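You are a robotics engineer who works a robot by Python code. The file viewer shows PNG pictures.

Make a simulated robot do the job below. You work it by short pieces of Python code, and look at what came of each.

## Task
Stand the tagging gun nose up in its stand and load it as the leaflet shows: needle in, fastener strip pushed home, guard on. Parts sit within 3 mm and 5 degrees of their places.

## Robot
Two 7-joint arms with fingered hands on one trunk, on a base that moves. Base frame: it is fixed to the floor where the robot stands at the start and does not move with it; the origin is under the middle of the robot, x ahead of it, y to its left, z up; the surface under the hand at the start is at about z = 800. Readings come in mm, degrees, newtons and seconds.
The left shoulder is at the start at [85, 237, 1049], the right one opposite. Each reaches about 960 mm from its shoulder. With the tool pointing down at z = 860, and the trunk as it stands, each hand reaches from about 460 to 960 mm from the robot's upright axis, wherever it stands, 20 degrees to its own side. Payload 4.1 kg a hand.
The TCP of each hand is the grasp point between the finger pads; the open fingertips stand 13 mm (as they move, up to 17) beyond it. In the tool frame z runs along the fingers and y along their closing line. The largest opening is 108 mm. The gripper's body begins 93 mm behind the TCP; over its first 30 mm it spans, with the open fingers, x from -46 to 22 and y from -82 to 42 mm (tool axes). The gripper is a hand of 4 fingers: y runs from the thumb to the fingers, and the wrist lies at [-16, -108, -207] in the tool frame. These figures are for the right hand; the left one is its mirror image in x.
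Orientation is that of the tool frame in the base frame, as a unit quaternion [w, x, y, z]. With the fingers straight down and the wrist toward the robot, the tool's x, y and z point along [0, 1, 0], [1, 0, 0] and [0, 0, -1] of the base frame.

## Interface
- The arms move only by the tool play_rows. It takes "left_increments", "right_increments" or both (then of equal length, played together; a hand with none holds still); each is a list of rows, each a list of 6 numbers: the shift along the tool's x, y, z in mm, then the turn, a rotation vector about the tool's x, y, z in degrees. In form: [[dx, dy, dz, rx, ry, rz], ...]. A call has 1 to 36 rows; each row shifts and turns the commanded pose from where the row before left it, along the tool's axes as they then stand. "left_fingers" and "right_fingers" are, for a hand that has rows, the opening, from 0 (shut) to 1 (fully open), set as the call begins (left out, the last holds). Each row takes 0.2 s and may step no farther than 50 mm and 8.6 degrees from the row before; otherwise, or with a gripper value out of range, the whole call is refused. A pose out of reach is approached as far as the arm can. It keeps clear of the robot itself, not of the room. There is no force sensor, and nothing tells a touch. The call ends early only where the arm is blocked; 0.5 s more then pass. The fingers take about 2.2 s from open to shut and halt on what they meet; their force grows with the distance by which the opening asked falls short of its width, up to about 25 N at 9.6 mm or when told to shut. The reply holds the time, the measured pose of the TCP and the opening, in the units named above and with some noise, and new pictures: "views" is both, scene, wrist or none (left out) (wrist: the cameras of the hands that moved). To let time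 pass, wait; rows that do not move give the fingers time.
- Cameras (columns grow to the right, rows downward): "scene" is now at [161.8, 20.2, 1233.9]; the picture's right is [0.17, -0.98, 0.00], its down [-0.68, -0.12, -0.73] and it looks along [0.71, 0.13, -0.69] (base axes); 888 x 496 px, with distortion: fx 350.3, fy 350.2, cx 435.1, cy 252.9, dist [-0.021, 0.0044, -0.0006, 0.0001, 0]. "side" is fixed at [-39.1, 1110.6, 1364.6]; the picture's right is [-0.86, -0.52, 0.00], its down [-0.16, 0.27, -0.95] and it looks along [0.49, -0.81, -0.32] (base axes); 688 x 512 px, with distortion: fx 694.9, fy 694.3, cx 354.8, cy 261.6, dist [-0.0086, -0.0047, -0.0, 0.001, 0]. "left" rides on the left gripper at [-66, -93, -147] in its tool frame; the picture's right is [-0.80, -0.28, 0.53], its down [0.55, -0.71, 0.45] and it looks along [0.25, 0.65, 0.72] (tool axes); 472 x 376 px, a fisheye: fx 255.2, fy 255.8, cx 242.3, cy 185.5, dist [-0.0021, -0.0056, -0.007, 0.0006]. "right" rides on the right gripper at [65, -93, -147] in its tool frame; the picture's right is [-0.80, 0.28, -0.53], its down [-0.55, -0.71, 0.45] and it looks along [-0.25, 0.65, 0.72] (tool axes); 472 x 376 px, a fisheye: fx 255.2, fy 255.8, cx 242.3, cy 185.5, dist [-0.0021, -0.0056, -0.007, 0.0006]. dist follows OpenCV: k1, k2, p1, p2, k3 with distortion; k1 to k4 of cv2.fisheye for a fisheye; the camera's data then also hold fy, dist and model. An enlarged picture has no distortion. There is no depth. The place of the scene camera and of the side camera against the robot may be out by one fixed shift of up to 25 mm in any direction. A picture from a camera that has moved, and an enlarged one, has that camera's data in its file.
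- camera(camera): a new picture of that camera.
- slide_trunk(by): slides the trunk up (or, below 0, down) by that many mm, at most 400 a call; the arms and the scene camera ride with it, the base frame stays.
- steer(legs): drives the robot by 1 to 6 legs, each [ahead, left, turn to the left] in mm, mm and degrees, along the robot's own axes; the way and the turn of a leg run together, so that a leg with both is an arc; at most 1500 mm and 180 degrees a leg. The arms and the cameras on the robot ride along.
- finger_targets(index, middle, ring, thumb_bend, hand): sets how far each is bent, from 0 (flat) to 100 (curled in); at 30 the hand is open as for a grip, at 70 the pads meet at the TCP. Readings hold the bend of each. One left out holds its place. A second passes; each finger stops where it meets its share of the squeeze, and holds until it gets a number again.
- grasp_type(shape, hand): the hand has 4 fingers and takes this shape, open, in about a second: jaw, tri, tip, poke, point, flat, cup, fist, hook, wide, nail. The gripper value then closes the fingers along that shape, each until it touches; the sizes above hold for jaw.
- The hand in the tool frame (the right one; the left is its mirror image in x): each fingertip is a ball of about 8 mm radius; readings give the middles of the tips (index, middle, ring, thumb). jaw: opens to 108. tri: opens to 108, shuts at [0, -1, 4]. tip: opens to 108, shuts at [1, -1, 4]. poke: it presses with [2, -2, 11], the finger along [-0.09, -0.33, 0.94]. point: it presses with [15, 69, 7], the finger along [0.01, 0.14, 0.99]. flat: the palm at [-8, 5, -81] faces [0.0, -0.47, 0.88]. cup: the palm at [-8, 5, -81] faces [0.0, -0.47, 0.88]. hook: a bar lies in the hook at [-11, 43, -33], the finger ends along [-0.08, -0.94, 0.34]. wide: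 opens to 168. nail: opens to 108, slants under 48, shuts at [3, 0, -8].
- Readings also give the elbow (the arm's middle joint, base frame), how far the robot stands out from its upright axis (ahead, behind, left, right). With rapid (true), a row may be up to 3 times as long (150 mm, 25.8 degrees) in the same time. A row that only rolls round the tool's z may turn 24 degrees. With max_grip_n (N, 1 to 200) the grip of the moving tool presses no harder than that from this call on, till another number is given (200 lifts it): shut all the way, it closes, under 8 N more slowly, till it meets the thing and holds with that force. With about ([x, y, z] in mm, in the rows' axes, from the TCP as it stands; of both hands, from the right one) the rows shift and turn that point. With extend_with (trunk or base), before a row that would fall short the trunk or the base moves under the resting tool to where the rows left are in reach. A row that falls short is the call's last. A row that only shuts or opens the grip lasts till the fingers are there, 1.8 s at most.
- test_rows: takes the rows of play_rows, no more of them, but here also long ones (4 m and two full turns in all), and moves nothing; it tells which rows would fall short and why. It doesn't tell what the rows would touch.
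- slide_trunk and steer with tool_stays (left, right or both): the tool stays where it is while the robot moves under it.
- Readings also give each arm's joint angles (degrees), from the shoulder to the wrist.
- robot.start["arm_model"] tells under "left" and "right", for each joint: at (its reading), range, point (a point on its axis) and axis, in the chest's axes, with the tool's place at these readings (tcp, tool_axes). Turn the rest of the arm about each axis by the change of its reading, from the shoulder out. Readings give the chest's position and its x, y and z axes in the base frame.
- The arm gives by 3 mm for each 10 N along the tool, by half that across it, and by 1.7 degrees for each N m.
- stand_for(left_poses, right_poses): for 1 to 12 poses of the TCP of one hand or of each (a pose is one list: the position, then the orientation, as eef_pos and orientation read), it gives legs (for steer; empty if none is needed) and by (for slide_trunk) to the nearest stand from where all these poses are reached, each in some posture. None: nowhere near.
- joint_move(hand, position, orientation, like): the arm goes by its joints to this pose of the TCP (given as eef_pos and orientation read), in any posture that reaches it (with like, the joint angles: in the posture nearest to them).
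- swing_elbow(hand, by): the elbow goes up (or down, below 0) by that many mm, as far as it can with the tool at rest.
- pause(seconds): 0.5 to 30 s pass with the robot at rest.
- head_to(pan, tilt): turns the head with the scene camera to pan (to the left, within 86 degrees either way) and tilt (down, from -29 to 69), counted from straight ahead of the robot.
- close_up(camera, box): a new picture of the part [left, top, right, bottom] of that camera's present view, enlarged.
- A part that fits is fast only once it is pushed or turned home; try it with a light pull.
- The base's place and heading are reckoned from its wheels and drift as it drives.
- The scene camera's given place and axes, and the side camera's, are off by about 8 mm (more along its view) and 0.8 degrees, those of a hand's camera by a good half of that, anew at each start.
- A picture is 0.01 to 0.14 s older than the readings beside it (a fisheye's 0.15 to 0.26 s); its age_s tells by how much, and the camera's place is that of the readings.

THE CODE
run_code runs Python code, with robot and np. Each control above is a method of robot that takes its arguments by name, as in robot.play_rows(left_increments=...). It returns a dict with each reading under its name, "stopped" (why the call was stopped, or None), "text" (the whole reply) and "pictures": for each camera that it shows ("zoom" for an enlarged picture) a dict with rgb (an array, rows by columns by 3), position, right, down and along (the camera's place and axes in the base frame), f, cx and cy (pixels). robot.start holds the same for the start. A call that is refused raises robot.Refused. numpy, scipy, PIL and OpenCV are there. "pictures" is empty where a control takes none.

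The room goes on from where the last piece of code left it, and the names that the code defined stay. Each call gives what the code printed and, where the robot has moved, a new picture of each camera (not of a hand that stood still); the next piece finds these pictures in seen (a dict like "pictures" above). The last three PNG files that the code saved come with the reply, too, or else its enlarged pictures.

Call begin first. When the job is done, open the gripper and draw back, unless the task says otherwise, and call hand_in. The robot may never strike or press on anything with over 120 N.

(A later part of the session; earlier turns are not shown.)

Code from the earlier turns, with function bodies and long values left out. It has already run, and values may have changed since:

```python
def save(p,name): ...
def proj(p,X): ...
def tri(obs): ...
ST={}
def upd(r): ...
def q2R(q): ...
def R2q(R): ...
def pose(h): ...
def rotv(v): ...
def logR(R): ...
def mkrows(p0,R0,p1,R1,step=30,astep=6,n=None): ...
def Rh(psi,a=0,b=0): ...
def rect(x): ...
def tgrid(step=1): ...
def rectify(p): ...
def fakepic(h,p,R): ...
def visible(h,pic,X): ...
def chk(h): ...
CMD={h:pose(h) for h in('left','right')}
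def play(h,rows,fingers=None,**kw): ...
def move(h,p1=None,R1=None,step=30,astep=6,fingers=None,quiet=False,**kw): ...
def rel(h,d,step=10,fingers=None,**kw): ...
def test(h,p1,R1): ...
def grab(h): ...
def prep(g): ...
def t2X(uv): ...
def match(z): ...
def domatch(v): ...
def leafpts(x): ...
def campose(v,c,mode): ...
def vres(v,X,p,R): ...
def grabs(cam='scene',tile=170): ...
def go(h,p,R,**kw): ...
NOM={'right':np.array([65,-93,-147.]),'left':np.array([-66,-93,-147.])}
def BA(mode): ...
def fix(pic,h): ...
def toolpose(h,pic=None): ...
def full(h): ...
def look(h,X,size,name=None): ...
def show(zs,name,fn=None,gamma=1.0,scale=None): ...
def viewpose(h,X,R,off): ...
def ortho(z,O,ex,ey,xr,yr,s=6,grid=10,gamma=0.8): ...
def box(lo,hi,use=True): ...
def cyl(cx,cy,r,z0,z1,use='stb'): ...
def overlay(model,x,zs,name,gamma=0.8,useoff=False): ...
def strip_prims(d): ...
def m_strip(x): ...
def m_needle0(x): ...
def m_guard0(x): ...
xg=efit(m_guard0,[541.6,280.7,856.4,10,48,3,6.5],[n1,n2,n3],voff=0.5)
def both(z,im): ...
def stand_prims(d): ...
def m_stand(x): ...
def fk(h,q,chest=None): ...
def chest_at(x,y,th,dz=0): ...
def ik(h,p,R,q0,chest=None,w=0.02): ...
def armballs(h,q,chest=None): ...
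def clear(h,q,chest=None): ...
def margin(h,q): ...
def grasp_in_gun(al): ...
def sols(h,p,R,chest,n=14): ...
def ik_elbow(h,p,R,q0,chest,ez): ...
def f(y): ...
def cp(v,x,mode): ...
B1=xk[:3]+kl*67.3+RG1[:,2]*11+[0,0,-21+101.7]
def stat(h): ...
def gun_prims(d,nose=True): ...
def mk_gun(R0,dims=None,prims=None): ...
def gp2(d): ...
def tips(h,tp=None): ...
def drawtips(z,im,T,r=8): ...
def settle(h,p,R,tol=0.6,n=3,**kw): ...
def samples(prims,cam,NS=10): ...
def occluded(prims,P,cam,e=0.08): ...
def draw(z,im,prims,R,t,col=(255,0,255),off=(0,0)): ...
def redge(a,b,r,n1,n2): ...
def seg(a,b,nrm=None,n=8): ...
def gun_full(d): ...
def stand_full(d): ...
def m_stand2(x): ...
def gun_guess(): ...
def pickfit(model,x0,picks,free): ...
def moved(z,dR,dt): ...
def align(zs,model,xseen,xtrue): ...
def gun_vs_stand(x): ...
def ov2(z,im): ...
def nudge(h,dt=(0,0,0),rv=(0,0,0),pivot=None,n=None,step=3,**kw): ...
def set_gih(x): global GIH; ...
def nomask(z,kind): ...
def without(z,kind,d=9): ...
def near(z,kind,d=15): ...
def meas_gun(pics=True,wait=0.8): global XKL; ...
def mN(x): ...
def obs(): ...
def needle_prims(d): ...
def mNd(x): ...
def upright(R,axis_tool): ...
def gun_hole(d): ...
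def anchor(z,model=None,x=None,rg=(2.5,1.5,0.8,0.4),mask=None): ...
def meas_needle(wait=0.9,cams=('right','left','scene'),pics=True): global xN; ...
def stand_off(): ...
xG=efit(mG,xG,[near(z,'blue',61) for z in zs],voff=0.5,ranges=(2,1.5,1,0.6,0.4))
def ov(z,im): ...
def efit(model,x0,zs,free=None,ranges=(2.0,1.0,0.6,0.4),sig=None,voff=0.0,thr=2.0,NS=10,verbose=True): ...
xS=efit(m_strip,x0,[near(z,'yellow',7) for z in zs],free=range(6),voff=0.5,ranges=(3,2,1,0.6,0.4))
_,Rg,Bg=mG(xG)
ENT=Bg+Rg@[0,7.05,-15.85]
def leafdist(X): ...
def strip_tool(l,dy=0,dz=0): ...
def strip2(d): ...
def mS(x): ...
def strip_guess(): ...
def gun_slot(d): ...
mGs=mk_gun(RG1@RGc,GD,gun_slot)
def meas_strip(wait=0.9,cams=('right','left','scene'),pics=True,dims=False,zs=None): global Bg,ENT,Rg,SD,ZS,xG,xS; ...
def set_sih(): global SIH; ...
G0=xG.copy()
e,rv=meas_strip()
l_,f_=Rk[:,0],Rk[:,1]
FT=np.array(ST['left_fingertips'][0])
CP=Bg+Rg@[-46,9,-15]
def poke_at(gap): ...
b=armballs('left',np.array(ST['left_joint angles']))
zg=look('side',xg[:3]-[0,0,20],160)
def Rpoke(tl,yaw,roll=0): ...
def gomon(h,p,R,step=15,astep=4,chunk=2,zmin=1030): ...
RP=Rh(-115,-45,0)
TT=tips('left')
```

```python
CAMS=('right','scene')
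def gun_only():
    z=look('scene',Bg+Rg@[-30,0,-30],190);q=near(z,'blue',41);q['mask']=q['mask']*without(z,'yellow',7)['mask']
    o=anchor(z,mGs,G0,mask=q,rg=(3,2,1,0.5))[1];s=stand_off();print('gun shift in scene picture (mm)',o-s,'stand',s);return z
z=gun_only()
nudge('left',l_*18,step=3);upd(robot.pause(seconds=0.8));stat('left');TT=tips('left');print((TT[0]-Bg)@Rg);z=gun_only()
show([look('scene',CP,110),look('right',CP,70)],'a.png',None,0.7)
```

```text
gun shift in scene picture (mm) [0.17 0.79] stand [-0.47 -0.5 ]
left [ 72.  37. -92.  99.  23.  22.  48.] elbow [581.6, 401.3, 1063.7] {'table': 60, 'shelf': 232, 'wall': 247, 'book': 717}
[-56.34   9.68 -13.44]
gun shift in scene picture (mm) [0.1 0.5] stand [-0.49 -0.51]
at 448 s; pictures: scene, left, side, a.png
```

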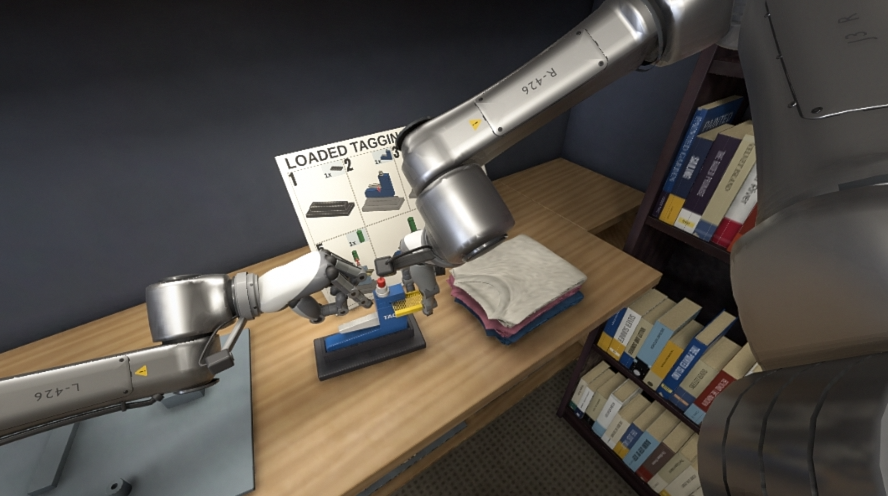

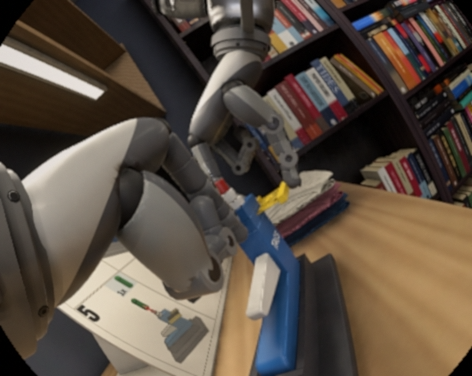

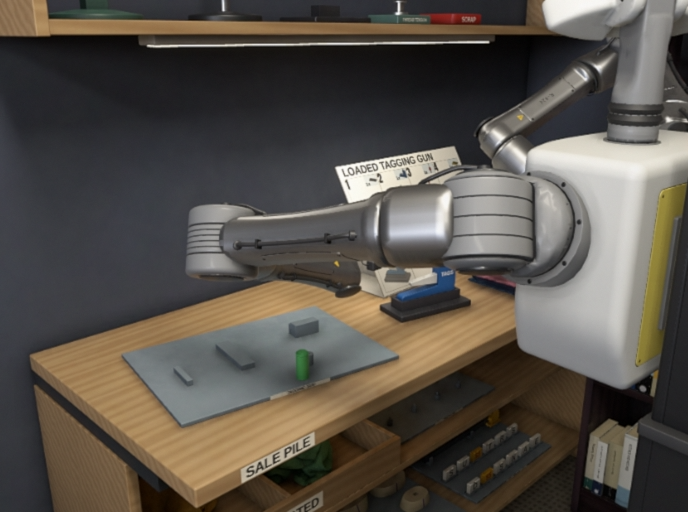

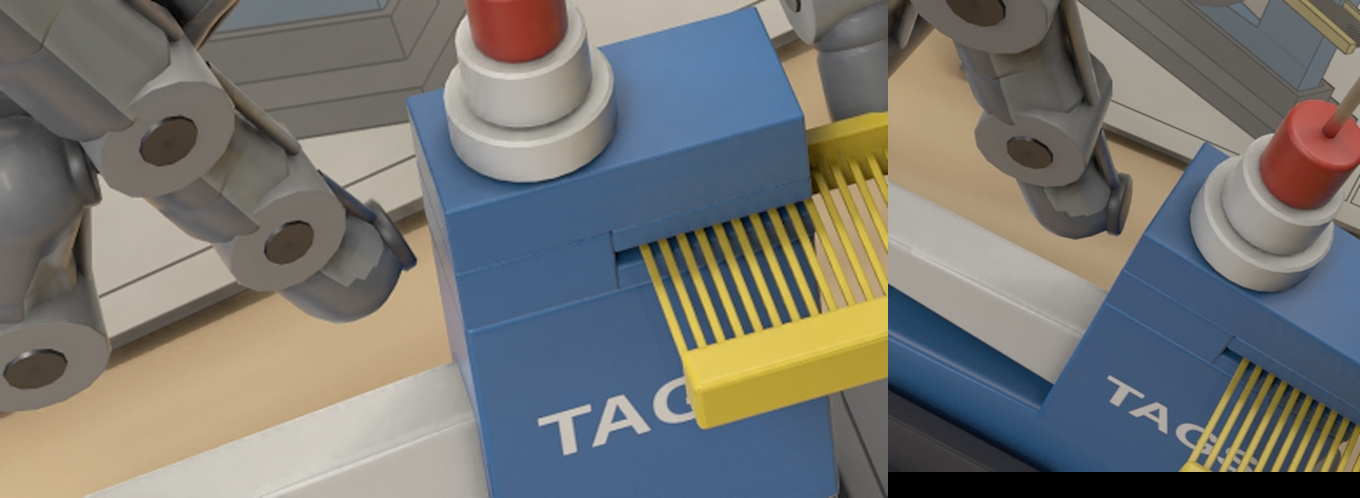

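```python
def nudge2(dl,dr,n=3,**kw):
    a={}
    for h,d in(('left',dl),('right',dr)):
        p,R=pose(h);a[h+'_increments']=mkrows(p,R,p+np.array(d,float),R,n=n)
    r=upd(robot.play_rows(**a,**kw));CMD.update({h:pose(h) for h in NOM});return r
def rep():
    global e,rv
    e,rv=meas_strip(cams=CAMS);gun_only();print('left tip',(tips('left')[0]-Bg)@Rg,'right tcp',(pose('right')[0]-ENT)@Rg,'elbow',ST['left_elbow'])
    show([look('scene',Bg+Rg@[-20,0,-15],140),look('right',Bg+Rg@[-20,0,-15],100)],'c.png',None,0.7)
nudge2(l_*3.0,-l_*2.2-f_*0.3);rep()
nudge2(l_*2.0,-l_*2.0);rep()
```

```text
fit [ 485.16 -150.67  900.97   -0.01    0.16   -0.21   62.06    2.83    8.83   35.75    6.51    7.22    1.  ] n [88, 74] med 0.055 
gun [ 466.99 -170.06  916.23    0.18    0.24    0.04] offs [[-0.19, 0.46], [0.18, 0.22]]
lead end (l,y,z) [-25.57   0.25   0.6 ] roll,pitch,yaw [-0.12 -0.04 -0.19] tips [[9.3, 23.6, 5.0], [-10.4, 24.2, 4.4], [-2.2, -26.1, 2.5]]
Traceback (most recent call last):
  File "code87", line 11, in <module>
    nudge2(l_*3.0,-l_*2.2-f_*0.3);rep()
                                  ~~~^^
  File "code87", line 9, in rep
    e,rv=meas_strip(cams=CAMS);gun_only();print('left tip',(tips('left')[0]-Bg)@Rg,'right tcp',(pose('right')[0]-ENT)@Rg,'elbow',ST['left_elbow'])
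         ~~~~~~~~~~^^^^^^^^^^^
  File "code74", line 23, in meas_strip
    if pics: show(za[:2],'a.png',ov,0.7);show(za[2:],'b.png',ov,0.7)
                                         ~~~~^^^^^^^^^^^^^^^^^^^^^^^
  File "code25", line 33, in show
    Hh=max(i.shape[0] for i in ims)
ValueError: max() iterable argument is empty
at 450 s; pictures: scene, side, a.png
```

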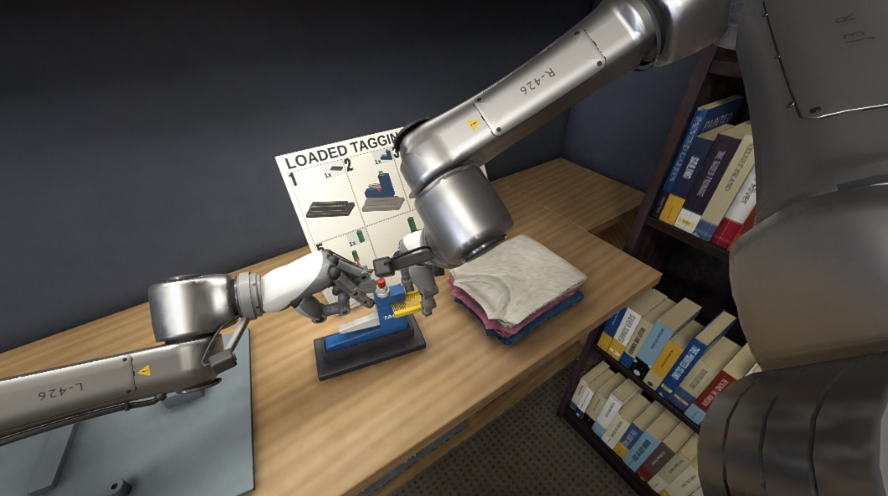

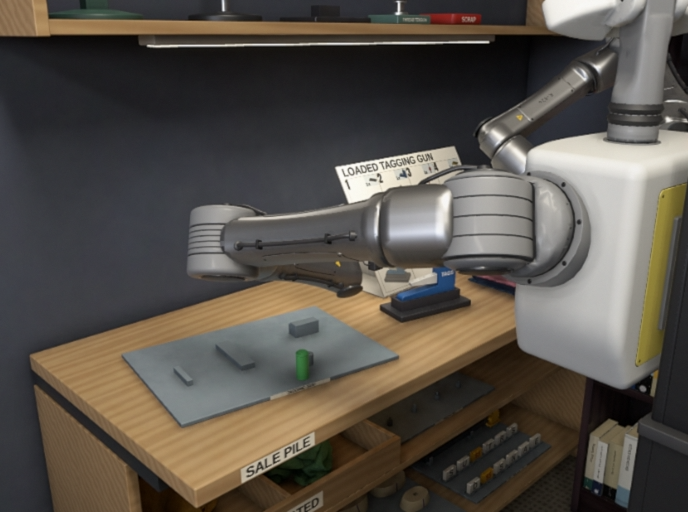

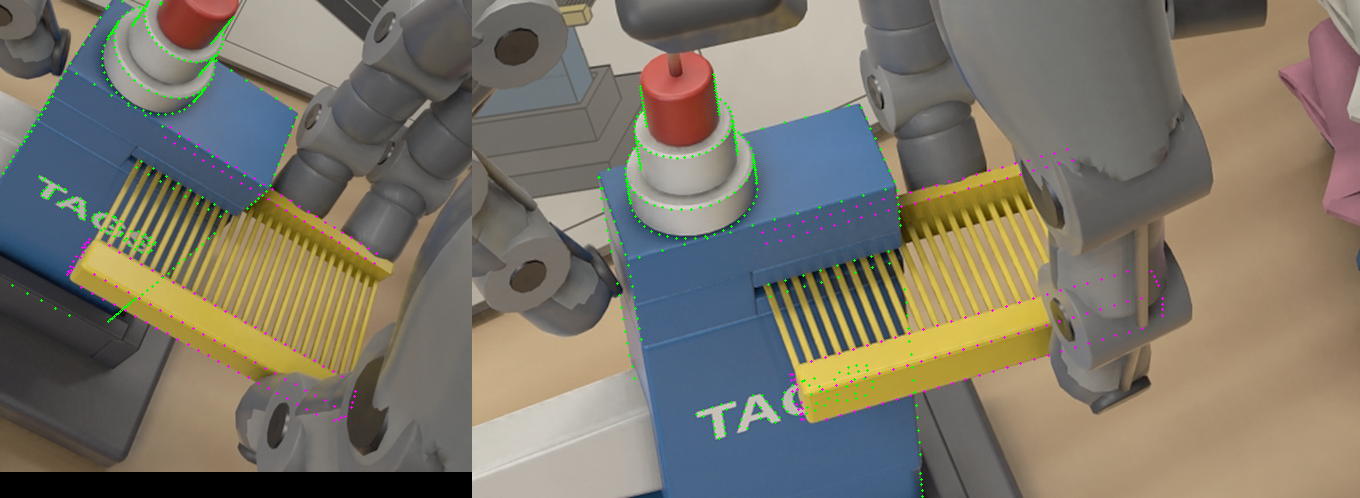

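```python
def rep():
    global e,rv
    e,rv=meas_strip(cams=CAMS,pics=False);gun_only();print('left tip',(tips('left')[0]-Bg)@Rg,ST['left_fingertips'][0],'right tcp',(pose('right')[0]-ENT)@Rg,'elbow',ST['left_elbow'])
    show([look('scene',Bg+Rg@[-20,0,-15],140),look('right',Bg+Rg@[-20,0,-15],100)],'c.png',None,0.7)
nudge2(l_*2.0,-l_*1.8);rep()
nudge2(l_*2.0,-l_*1.8);rep()
```

```text
fit [ 485.59 -150.98  901.1     0.17    0.1    -0.56   62.06    2.83    8.83   35.75    6.51    7.22    1.  ] n [86, 73] med 0.069 
gun [ 467.38 -171.05  916.33    0.46    0.82    0.3 ] offs [[0.27, -0.11], [-0.28, -0.43]]
lead end (l,y,z) [-26.15   0.26   0.72] roll,pitch,yaw [ 0.49  0.17 -0.8 ] tips [[9.3, 23.6, 5.0], [-10.4, 24.2, 4.4], [-2.2, -26.1, 2.5]]
gun shift in scene picture (mm) [ 0.2  -0.39] stand [-0.42 -0.43]
left tip [-54.43   8.53 -13.47] [-2.8, -1.6, 2.4] right tcp [ 21.48 -18.45   5.84] elbow [583.9, 399.4, 1059.8]
fit [ 486.78 -150.9   900.97    0.54    0.07   -1.83   62.06    2.83    8.83   35.75    6.51    7.22    1.  ] n [80, 66] med 0.051 
gun [ 468.08 -171.74  916.18    0.67    1.12    0.2 ] offs [[0.48, 0.34], [-0.12, -0.36]]
lead end (l,y,z) [-27.06   0.39   0.77] roll,pitch,yaw [ 0.71  0.48 -1.96] tips [[8.9, 23.1, 4.2], [-9.7, 22.7, 4.2], [-2.2, -26.1, 2.5]]
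gun shift in scene picture (mm) [ 0.51 -0.93] stand [-0.51 -0.38]
left tip [-52.69   8.42 -13.29] [-3.8, -0.9, 3.0] right tcp [ 19.47 -18.71   5.14] elbow [583.8, 395.0, 1061.6]
at 453 s; pictures: scene, side, c.png
```

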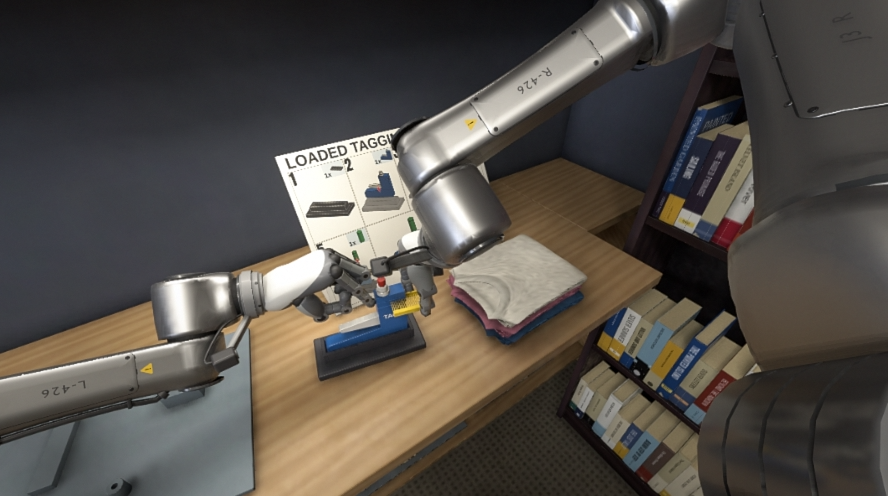

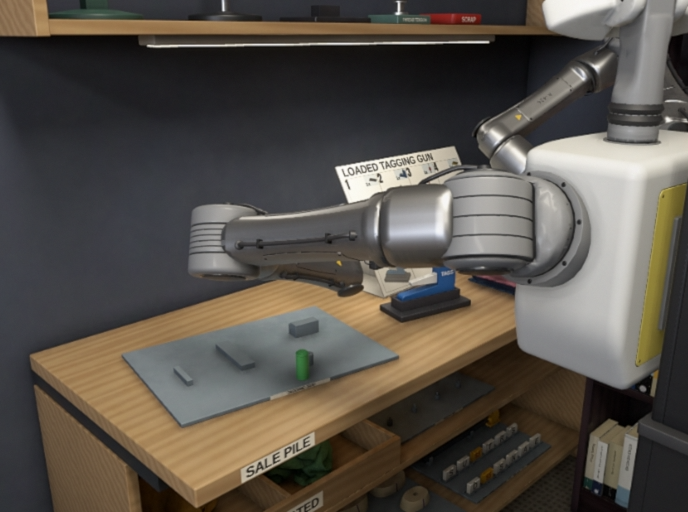

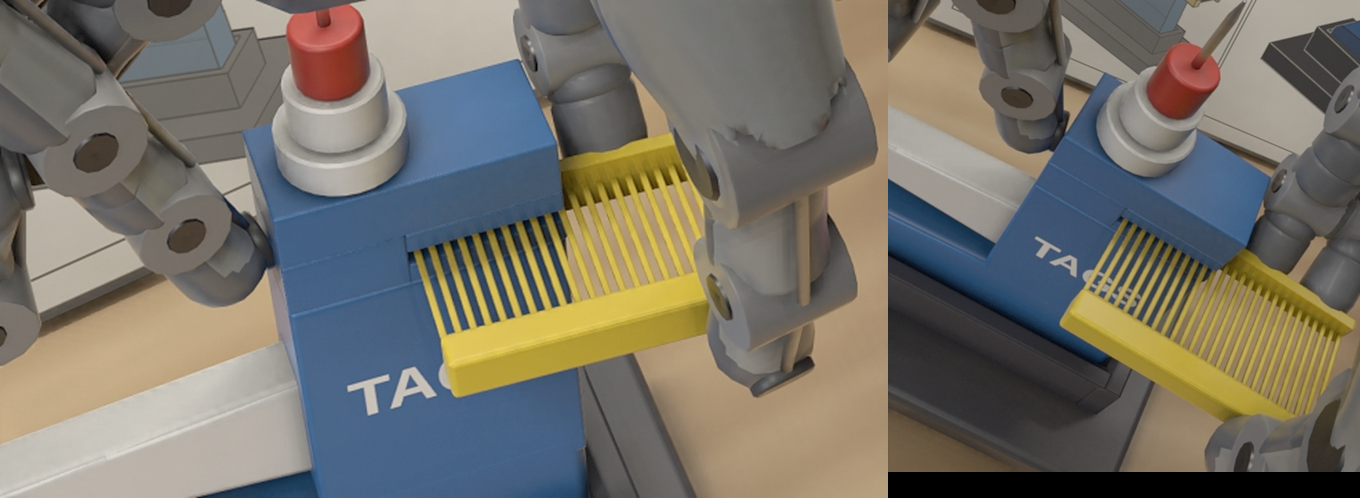

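```python
def bar_view():
    z=look('scene',Bg+Rg@[-15,-5,-16],75);q=near(z,'blue',41);q['mask']=q['mask']*without(z,'yellow',7)['mask']
    a,o=anchor(z,mGs,xG,mask=q);return ortho(a,Bg+Rg@[0,0,-15.3],Rg[:,0],Rg[:,1],(-32,2),(-10,4),s=18,grid=2)
v0=bar_view()
nudge2(-l_*2.5,l_*2.4);rep();v1=bar_view()
nudge2(-l_*3,l_*1.3);rep();v2=bar_view()
nudge('right',l_*2.0,step=1);rep();v3=bar_view()
save(np.vstack([np.hstack([v0,v1]),np.hstack([v2,v3])]),'a.png')
```

```text
fit [ 486.39 -152.38  900.95    0.16    0.43   -2.52   62.06    2.83    8.83   35.75    6.51    7.22    1.  ] n [81, 67] med 0.055 
gun [ 467.74 -173.2   915.96    1.48    0.94    0.06] offs [[0.07, 0.48], [-0.38, -0.15]]
lead end (l,y,z) [-26.83   0.35   0.61] roll,pitch,yaw [ 0.8  -0.81 -2.53] tips [[8.9, 23.1, 4.2], [-8.5, 23.4, 4.0], [-2.2, -26.1, 2.5]]
gun shift in scene picture (mm) [ 1.48 -1.55] stand [-0.43 -0.51]
left tip [-53.82   9.04 -13.1 ] [-1.9, 1.4, 3.4] right tcp [ 19.59 -18.82   4.77] elbow [581.8, 398.9, 1060.2]
fit [ 485.35 -152.22  900.74    1.17    1.     -1.01   62.06    2.83    8.83   35.75    6.51    7.22    1.  ] n [86, 71] med 0.083 
gun [ 467.57 -172.46  916.21    0.77    1.14    0.21] offs [[0.7, 0.16], [-0.96, -0.08]]
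lead end (l,y,z) [-26.09  -0.13   0.47] roll,pitch,yaw [-0.34  0.53 -1.16] tips [[10.0, 24.7, 4.5], [-10.1, 24.0, 4.2], [-1.5, -24.3, 1.7]]
gun shift in scene picture (mm) [ 0.56 -0.62] stand [-0.48 -0.52]
left tip [-56.17   8.14 -14.31] [-2.3, -0.3, 3.3] right tcp [ 21.35 -19.54   5.4 ] elbow [582.0, 399.4, 1060.0]
fit [ 484.93 -154.09  900.34    1.32    0.89   -1.13   62.06    2.83    8.83   35.75    6.51    7.22    1.  ] n [87, 76] med 0.067 
gun [ 468.01 -171.87  915.95    0.66    1.12    0.19] offs [[-0.37, 0.39], [-0.25, -0.41]]
lead end (l,y,z) [-23.53   0.22   0.37] roll,pitch,yaw [-0.38  0.8  -1.25] tips [[10.1, 24.2, 4.2], [-10.1, 24.0, 4.2], [-1.5, -24.3, 1.7]]
gun shift in scene picture (mm) [ 0.5  -0.64] stand [-0.43 -0.45]
left tip [-55.52   8.07 -13.93] [-2.3, -0.3, 3.3] right tcp [ 23.45 -19.48   4.05] elbow [582.0, 399.4, 1060.0]
at 459 s; pictures: scene, right, left, side, c.png, a.png
```

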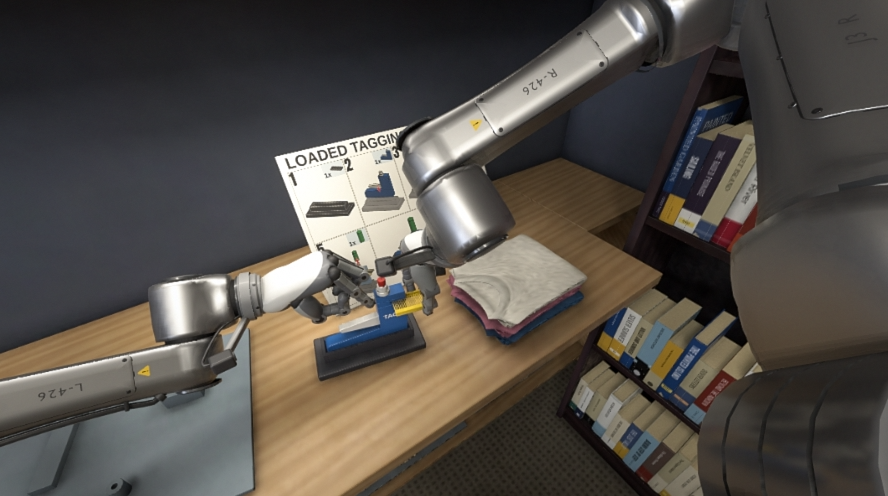

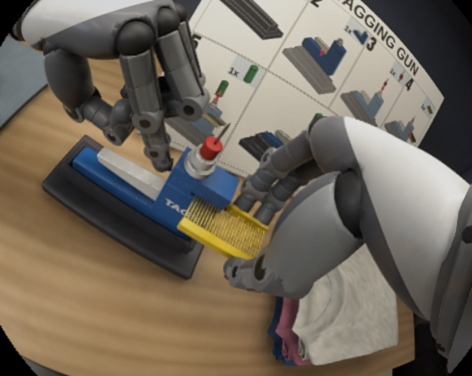

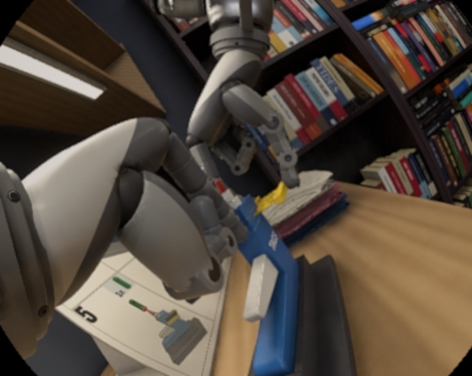

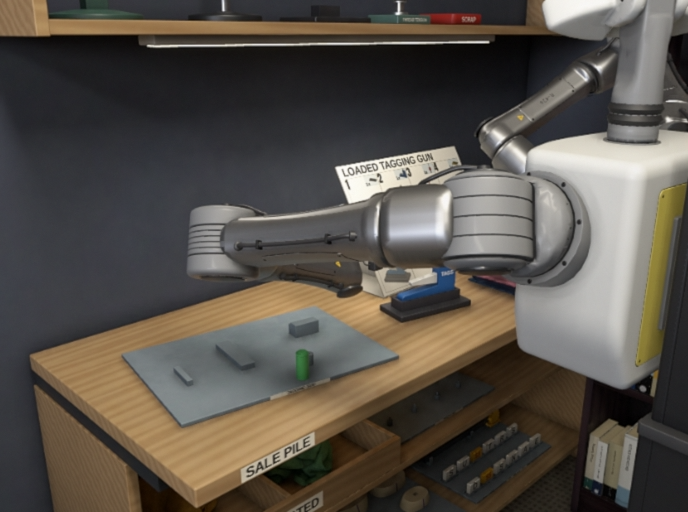

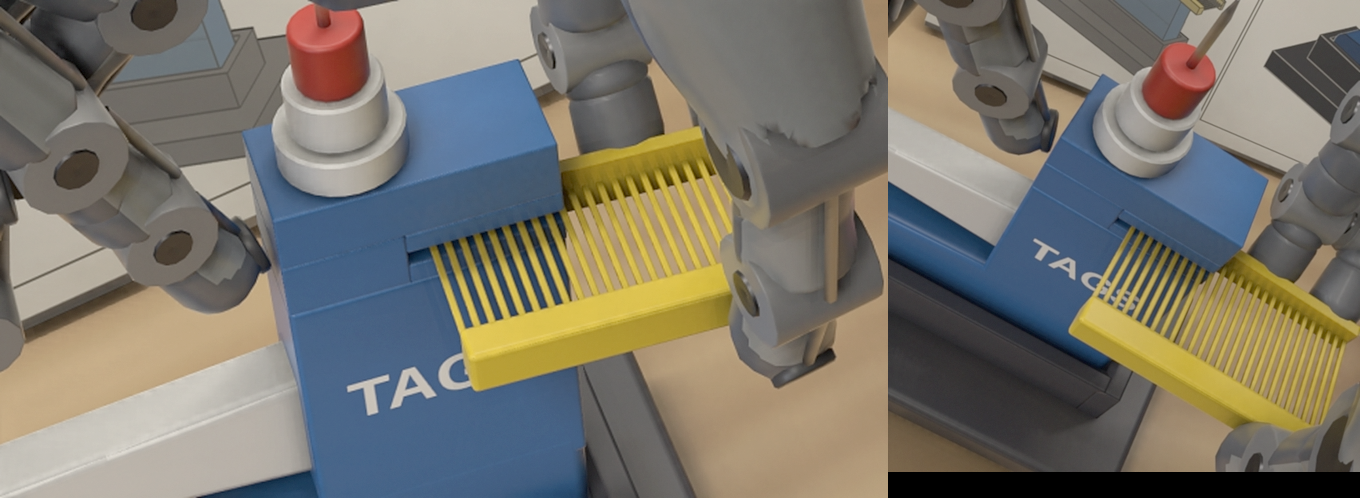

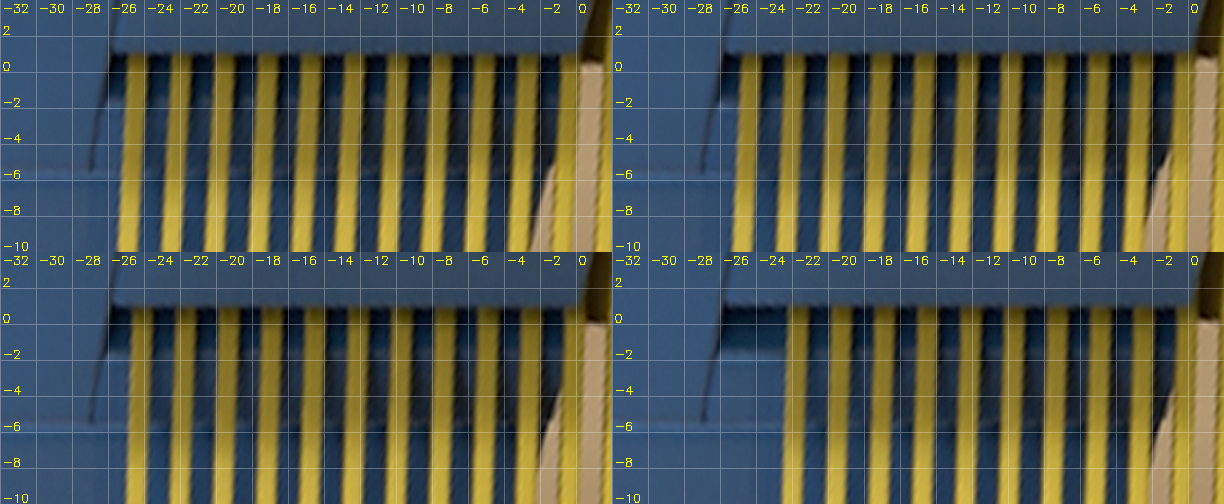

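```python
nudge2(l_*1.5,-l_*3.0-f_*0.9);rep();v0=bar_view()
play('right',[[0]*6]*6,fingers=0.48);upd(robot.pause(seconds=1));print(ST['right_fingertips'])
rep();v1=bar_view()
save(np.hstack([v0,v1]),'a.png')
```

```text
fit [ 485.71 -151.13  900.98    1.52    1.06   -1.7    62.06    2.83    8.83   35.75    6.51    7.22    1.  ] n [86, 71] med 0.072 
gun [ 467.83 -171.3   916.09    0.63    0.86    0.25] offs [[0.02, -0.24], [-0.07, -0.13]]
lead end (l,y,z) [-26.06  -0.07   0.79] roll,pitch,yaw [-0.86  0.81 -1.89] tips [[9.0, 23.7, 4.2], [-10.1, 24.0, 4.2], [-1.5, -24.3, 1.7]]
gun shift in scene picture (mm) [ 0.38 -0.32] stand [-0.41 -0.38]
left tip [-54.27  10.59 -13.22] [-1.5, 0.5, 2.1] right tcp [ 20.79 -19.27   4.79] elbow [585.1, 398.9, 1058.5]
[[9.3, 34.5, 5.0], [-10.5, 33.2, 3.3], [-27.1, -6.3, -60.7], [-2.9, -34.3, 2.3]]
fit [ 484.57 -150.97  900.76   -3.55   -6.83   -0.12   62.06    2.83    8.83   35.75    6.51    7.22    1.  ] n [103, 72] med 0.055 
gun [ 466.9  -171.01  916.02    0.3     0.27    0.26] offs [[-0.03, 0.18], [0.2, 0.04]]
lead end (l,y,z) [-25.86  -0.38   0.57] roll,pitch,yaw [ 7.79 -0.08 -0.3 ] tips [[9.3, 34.5, 5.0], [-10.5, 33.2, 3.3], [-2.9, -34.3, 2.3]]
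gun shift in scene picture (mm) [0.98 0.51] stand [-0.45 -0.43]
left tip [-54.03  10.07 -14.3 ] [-2.8, -0.3, 2.9] right tcp [ 20.44 -18.54   5.01] elbow [585.1, 398.9, 1058.5]
at 465 s; pictures: scene, right, side, c.png, a.png
```

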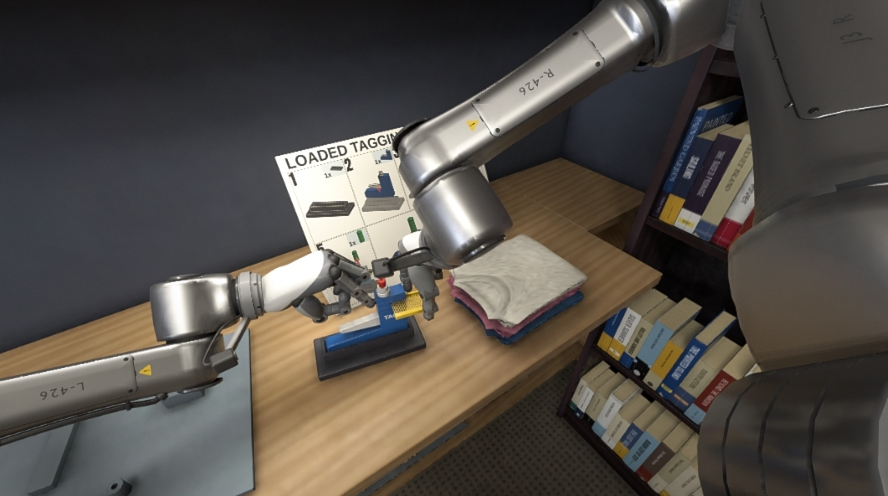

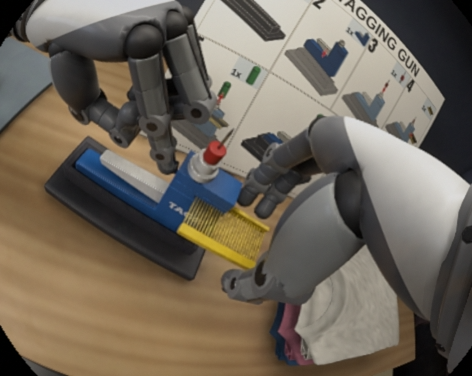

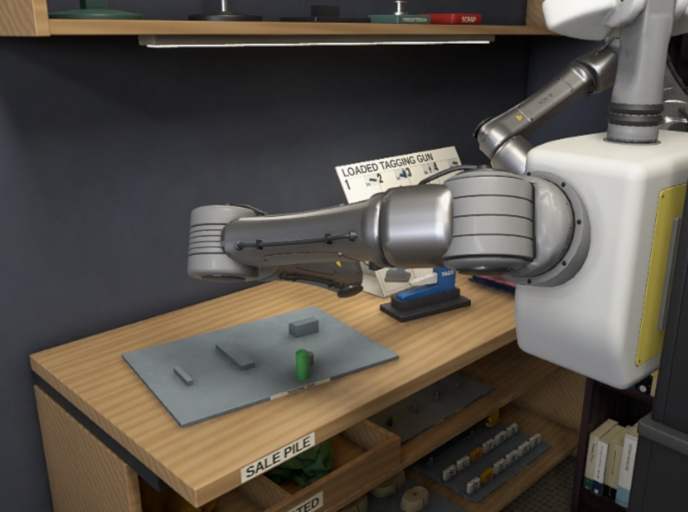

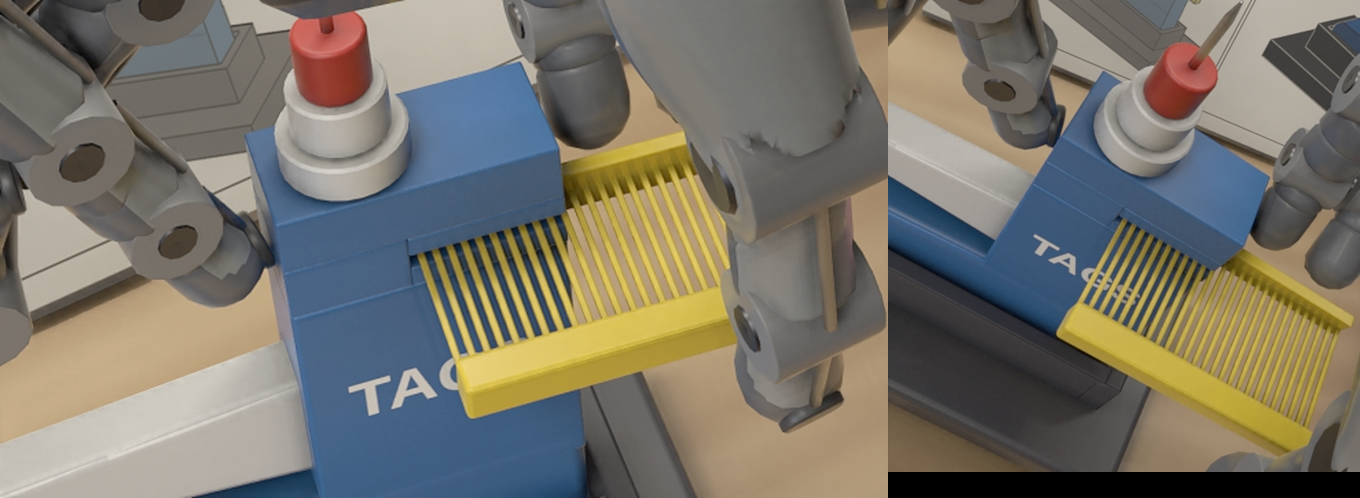

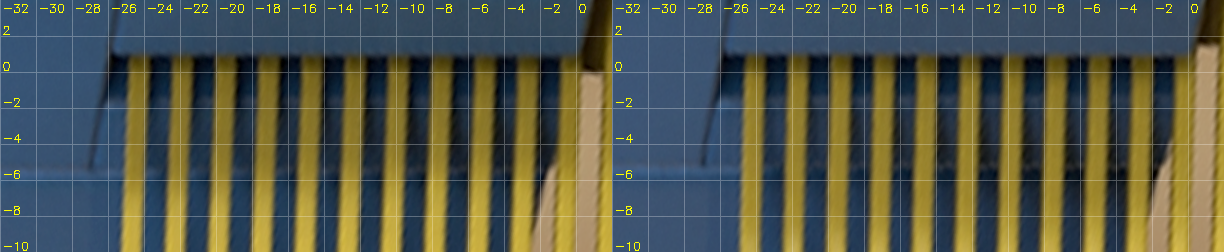

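```python
nudge('left',-l_*6,step=2);upd(robot.pause(seconds=1))
def meas_free(cams=('right','left','scene'),x0=None,pics=True):
    global xS,xG,ENT,Rg,Bg
    c=ENT+Rg@[2,-10,0];zs=[look(h,c,95 if h in NOM else 150) for h in cams]
    zb=[near(z,'blue',41) for z in zs]
    for z,q in zip(zs,zb): q['mask']=q['mask']*without(z,'yellow',7)['mask']
    xG=efit(mGs,xG,zb,voff=1.0,ranges=(2,1.2,0.7,0.4),sig=[1,1,.5,.5,.5,.3],verbose=False);_,Rg,Bg=mGs(xG);ENT=Bg+Rg@[0,7.05,-15.85]
    za=[anchor(z,mGs,xG,mask=q)[0] for z,q in zip(zs,zb)]
    xS=efit(mS,xS if x0 is None else x0,[near(z,'yellow',5) for z in za],free=range(6),ranges=(3,2,1.2,0.7,0.4,0.3),sig=[2,2,2,4,4,4]+[0.3]*7)
    _,R,t=mS(xS);e=(t-ENT)@Rg;rv=logR(Rg.T@R);print('gun',xG,'lead end (l,y,z)',e,'roll,pitch,yaw',rv)
    def ov(z,im): draw(z,im,*mS(xS));draw(z,im,*mGs(xG),col=(0,255,0))
    if pics:
        show(za[:2],'a.png',ov,0.7)
        if len(za)>2: show(za[2:],'b.png',ov,0.7)
    return e,rv
e,rv=meas_free()
```

```text
fit [ 484.47 -150.75  901.1    -3.12   -7.32    0.19   62.06    2.83    8.83   35.75    6.51    7.22    1.  ] n [102, 74, 72] med 0.06 
gun [ 466.67 -170.96  916.17    0.21    0.14    0.26] lead end (l,y,z) [-26.07  -0.38   0.74] roll,pitch,yaw [7.88 0.55 0.01]
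at 468 s; pictures: scene, left, side, a.png, b.png
```

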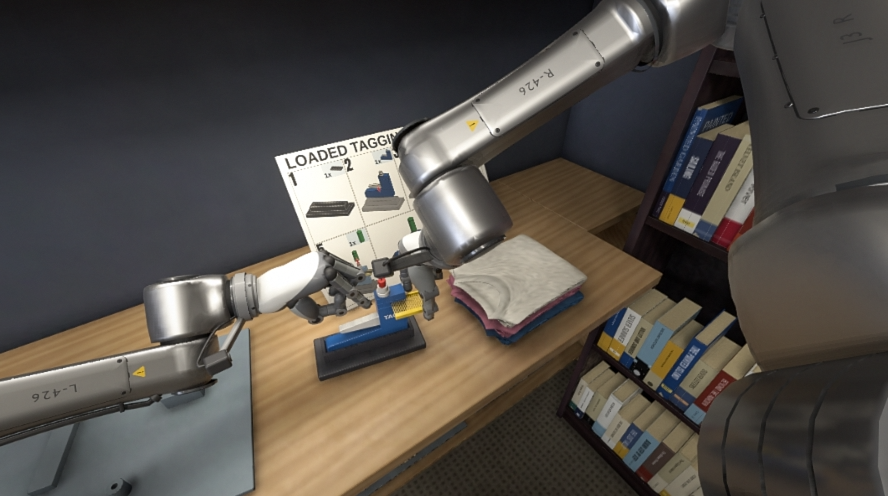

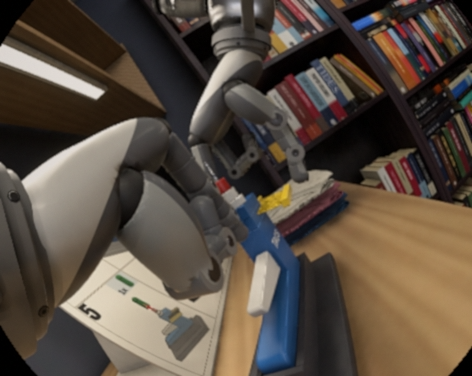

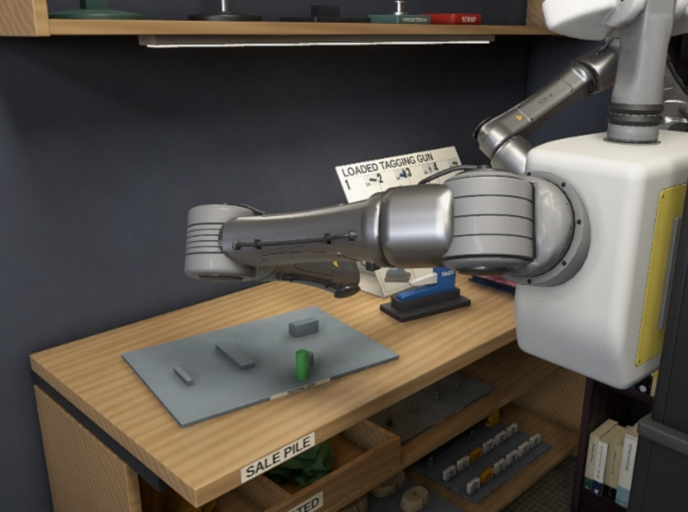

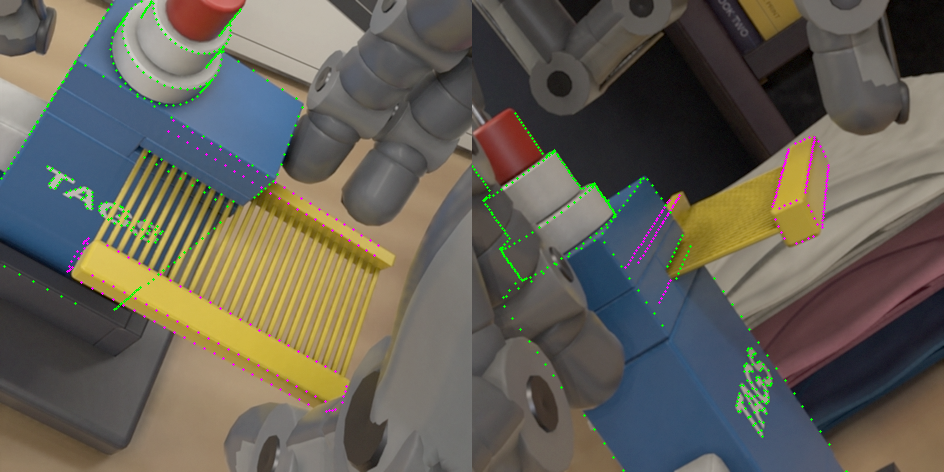

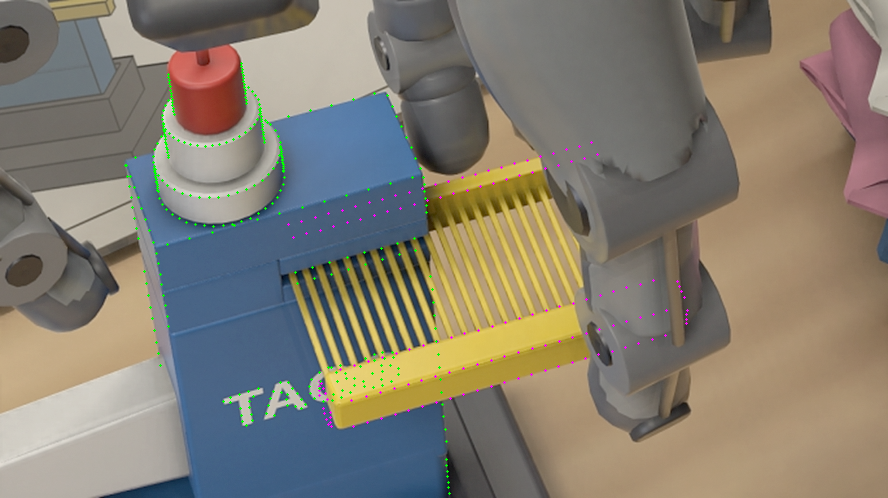

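```python
_,R_,t_=mS(xS);TT=tips('right')[[0,1,3]];T_=(TT-t_)@R_;print(T_)
nudge('right',(0,0,0),Rg@[7.5,0,0],ENT,n=5);upd(robot.pause(seconds=0.8))
TT=tips('right')[[0,1,3]];T_=(TT-t_)@R_;print(T_)
d=np.array([40.5-T_[0,0],-17-((T_[0,1]+T_[1,1])/2+T_[2,1])/2,0.0-(T_[:2,2].mean()+T_[2,2])/2]);print(d)
nudge('right',R_@d,step=1.5);upd(robot.pause(seconds=0.8))
TT=tips('right')[[0,1,3]];print((TT-t_)@R_)
play('right',[[0]*6]*10,fingers=0,max_grip_n=7);upd(robot.pause(seconds=1))
e,rv=meas_free(pics=False);_,R_,t_=mS(xS);TT=tips('right')[[0,1,3]];print((TT-t_)@R_,ST['right_grip_width'])
nudge('right',Rg@[0,-e[1],-0.5*e[2]],-Rg@rv,t_,n=5);upd(robot.pause(seconds=0.8))
x0=xS.copy();x0[3:6]=0;e,rv=meas_free(x0=x0);gun_only();stat('right')
```

```text
[[ 36.63  17.58  -2.28]
 [ 56.41  16.2   -0.48]
 [ 47.75 -50.44   9.48]]
[[ 36.31  17.79   0.67]
 [ 56.1   16.26   2.34]
 [ 47.7  -51.14   3.46]]
[ 4.19  0.06 -2.48]
[[ 40.86  17.35  -1.91]
 [ 60.65  15.79  -0.24]
 [ 52.15 -51.6    0.95]]
fit [ 482.87 -149.94  900.47   -2.47   -4.21   -0.33   62.06    2.83    8.83   35.75    6.51    7.22    1.  ] n [91, 88, 69] med 0.077 
gun [ 464.9  -169.81  916.29   -0.27   -0.99    0.27] lead end (l,y,z) [-25.82  -0.41  -0.19] roll,pitch,yaw [ 3.59 -0.4  -0.52]
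[[ 39.78   7.36  -1.87]
 [ 59.29   6.81  -1.14]
 [ 51.73 -42.06  -2.08]] 31.6
fit [ 483.   -149.59  900.24   -0.28   -1.38    0.4    62.06    2.83    8.83   35.75    6.51    7.22    1.  ] n [90, 71, 76] med 0.066 
gun [ 465.44 -169.83  916.3    -0.09   -0.44    0.14] lead end (l,y,z) [-26.    -0.84  -0.32] roll,pitch,yaw [0.63 0.34 0.33]
gun shift in scene picture (mm) [0.61 1.42] stand [-0.52 -0.5 ]
right [ 109.   73. -114.  136. -131.   65.  -71.] elbow [199.0, -378.3, 1303.1] {'table': 212, 'shelf': 222, 'wall': 406, 'book': 154}
at 477 s; pictures: scene, right, side, a.png, b.png
```

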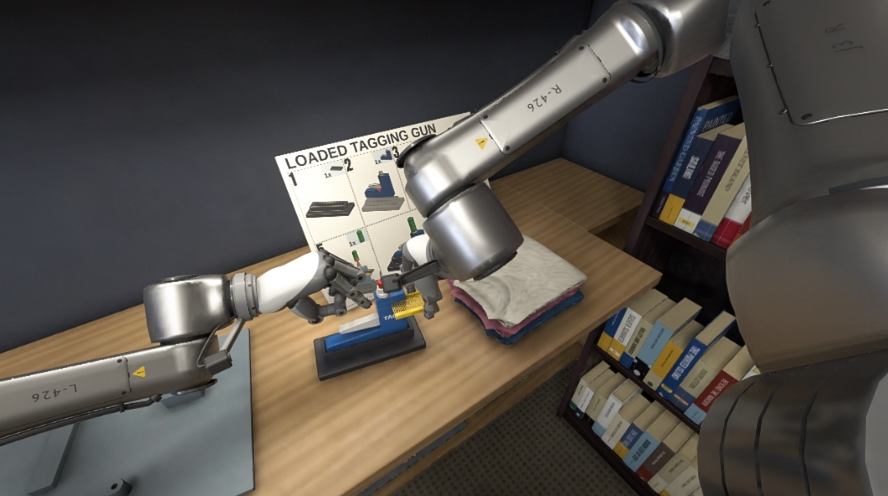

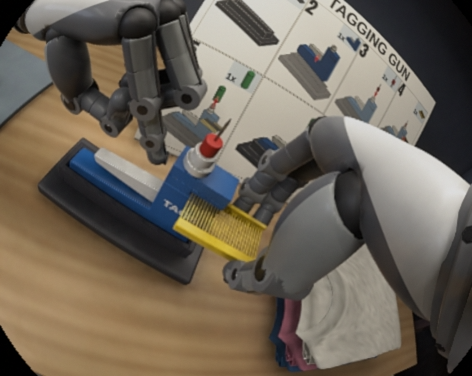

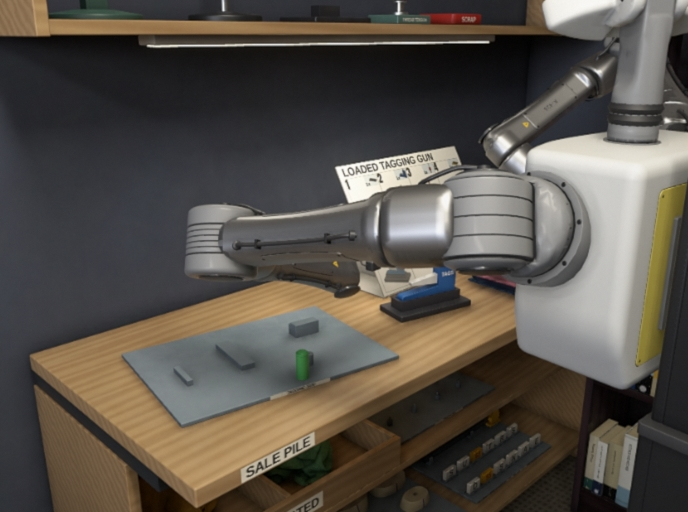

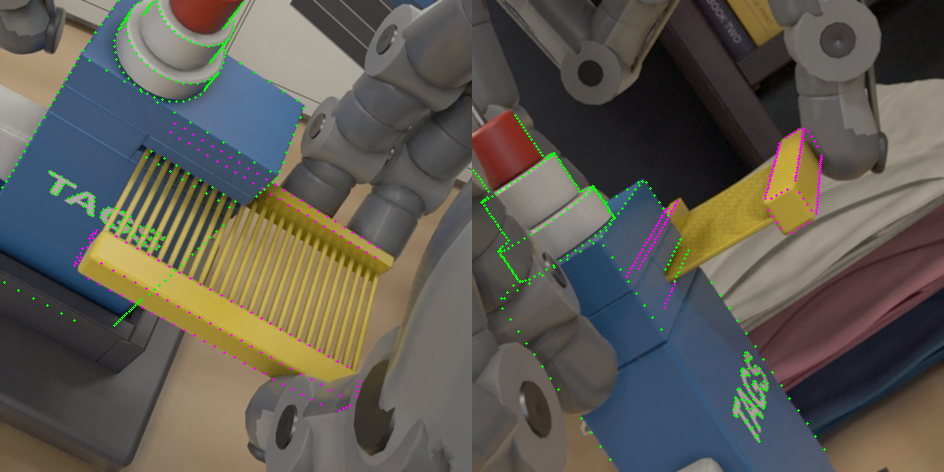

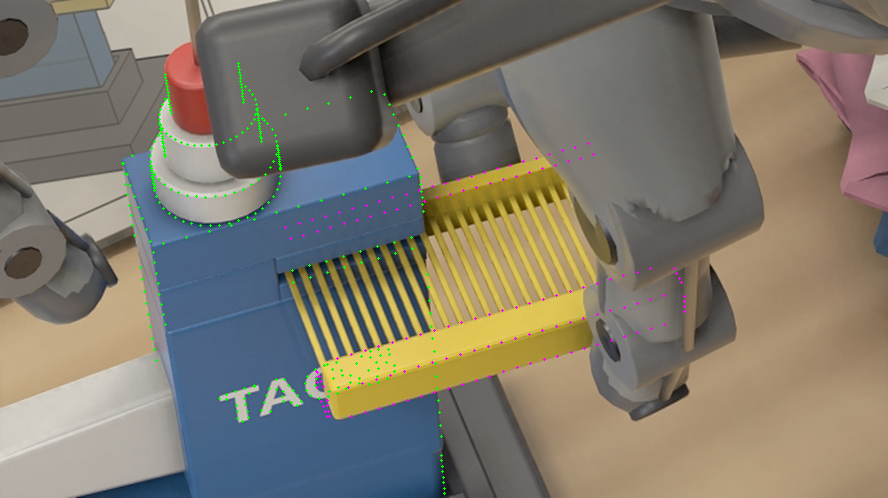

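```python
play('right',[[0]*6]*3,fingers=0,max_grip_n=12)
nudge2(l_*6,f_*1.0,n=4)
def rep2(pics=False):
    global e,rv
    upd(robot.pause(seconds=0.8));e,rv=meas_free(pics=pics);_,R_,t_=mS(xS)
    print('   right tips',((tips('right')[[0,1,3]]-t_)@R_).round(1).tolist(),'left tip',(tips('left')[0]-Bg)@Rg,ST['left_fingertips'][0],'tcp l',round((pose('left')[0]-B1)@l_,1),round((pose('right')[0]-B1)@l_,1),'elbow',ST['left_elbow'][2]);gun_only()
rep2()
for i in range(2):
    nudge2(l_*2.5,-l_*2.0);rep2(i==1)
```

```text
fit [ 483.74 -150.41  901.18    0.64   -1.84    0.17   62.06    2.83    8.83   35.75    6.51    7.22    1.  ] n [90, 74, 76] med 0.071 
gun [ 466.27 -170.49  916.31    0.21    0.09    0.17] lead end (l,y,z) [-25.81  -0.67   0.67] roll,pitch,yaw [1.23 1.36 0.07]
   right tips [[41.4, 6.8, -1.4], [58.6, 8.3, -2.7], [51.9, -41.6, -2.5]] left tip [-54.46  10.27 -13.35] [-2.8, -0.3, 2.9] tcp l -55.8 25.6 elbow 1059.9
gun shift in scene picture (mm) [0.88 0.94] stand [-0.48 -0.42]
fit [ 484.73 -150.32  900.91    0.87   -2.08   -0.5    62.06    2.83    8.83   35.75    6.51    7.22    1.  ] n [88, 78, 76] med 0.076 
gun [ 467.13 -170.36  916.11    0.21    0.2     0.  ] lead end (l,y,z) [-25.86  -0.57   0.64] roll,pitch,yaw [ 1.44  1.72 -0.43]
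   right tips [[39.8, 7.3, -3.2], [58.4, 7.7, -1.5], [50.9, -41.4, -2.5]] left tip [-53.24  10.19 -13.15] [-2.8, -1.4, 1.8] tcp l -54.3 23.6 elbow 1058.4
gun shift in scene picture (mm) [0.3  0.95] stand [-0.48 -0.55]
fit [ 484.85 -150.13  901.      1.1    -2.26   -1.     62.06    2.83    8.83   35.75    6.51    7.22    1.  ] n [91, 83, 76] med 0.069 
gun [ 467.09 -170.04  916.31    0.15    0.35    0.07] lead end (l,y,z) [-25.85  -0.32   0.6 ] roll,pitch,yaw [ 1.59  2.13 -0.99]
   right tips [[39.8, 7.1, -2.6], [58.5, 7.7, -0.9], [51.3, -41.6, -1.9]] left tip [-54.68   8.63 -16.98] [-3.2, -5.3, 1.5] tcp l -52.2 23.6 elbow 1058.9
gun shift in scene picture (mm) [-0.26  0.4 ] stand [-0.47 -0.42]
at 484 s; pictures: scene, left, side, a.png, b.png
```

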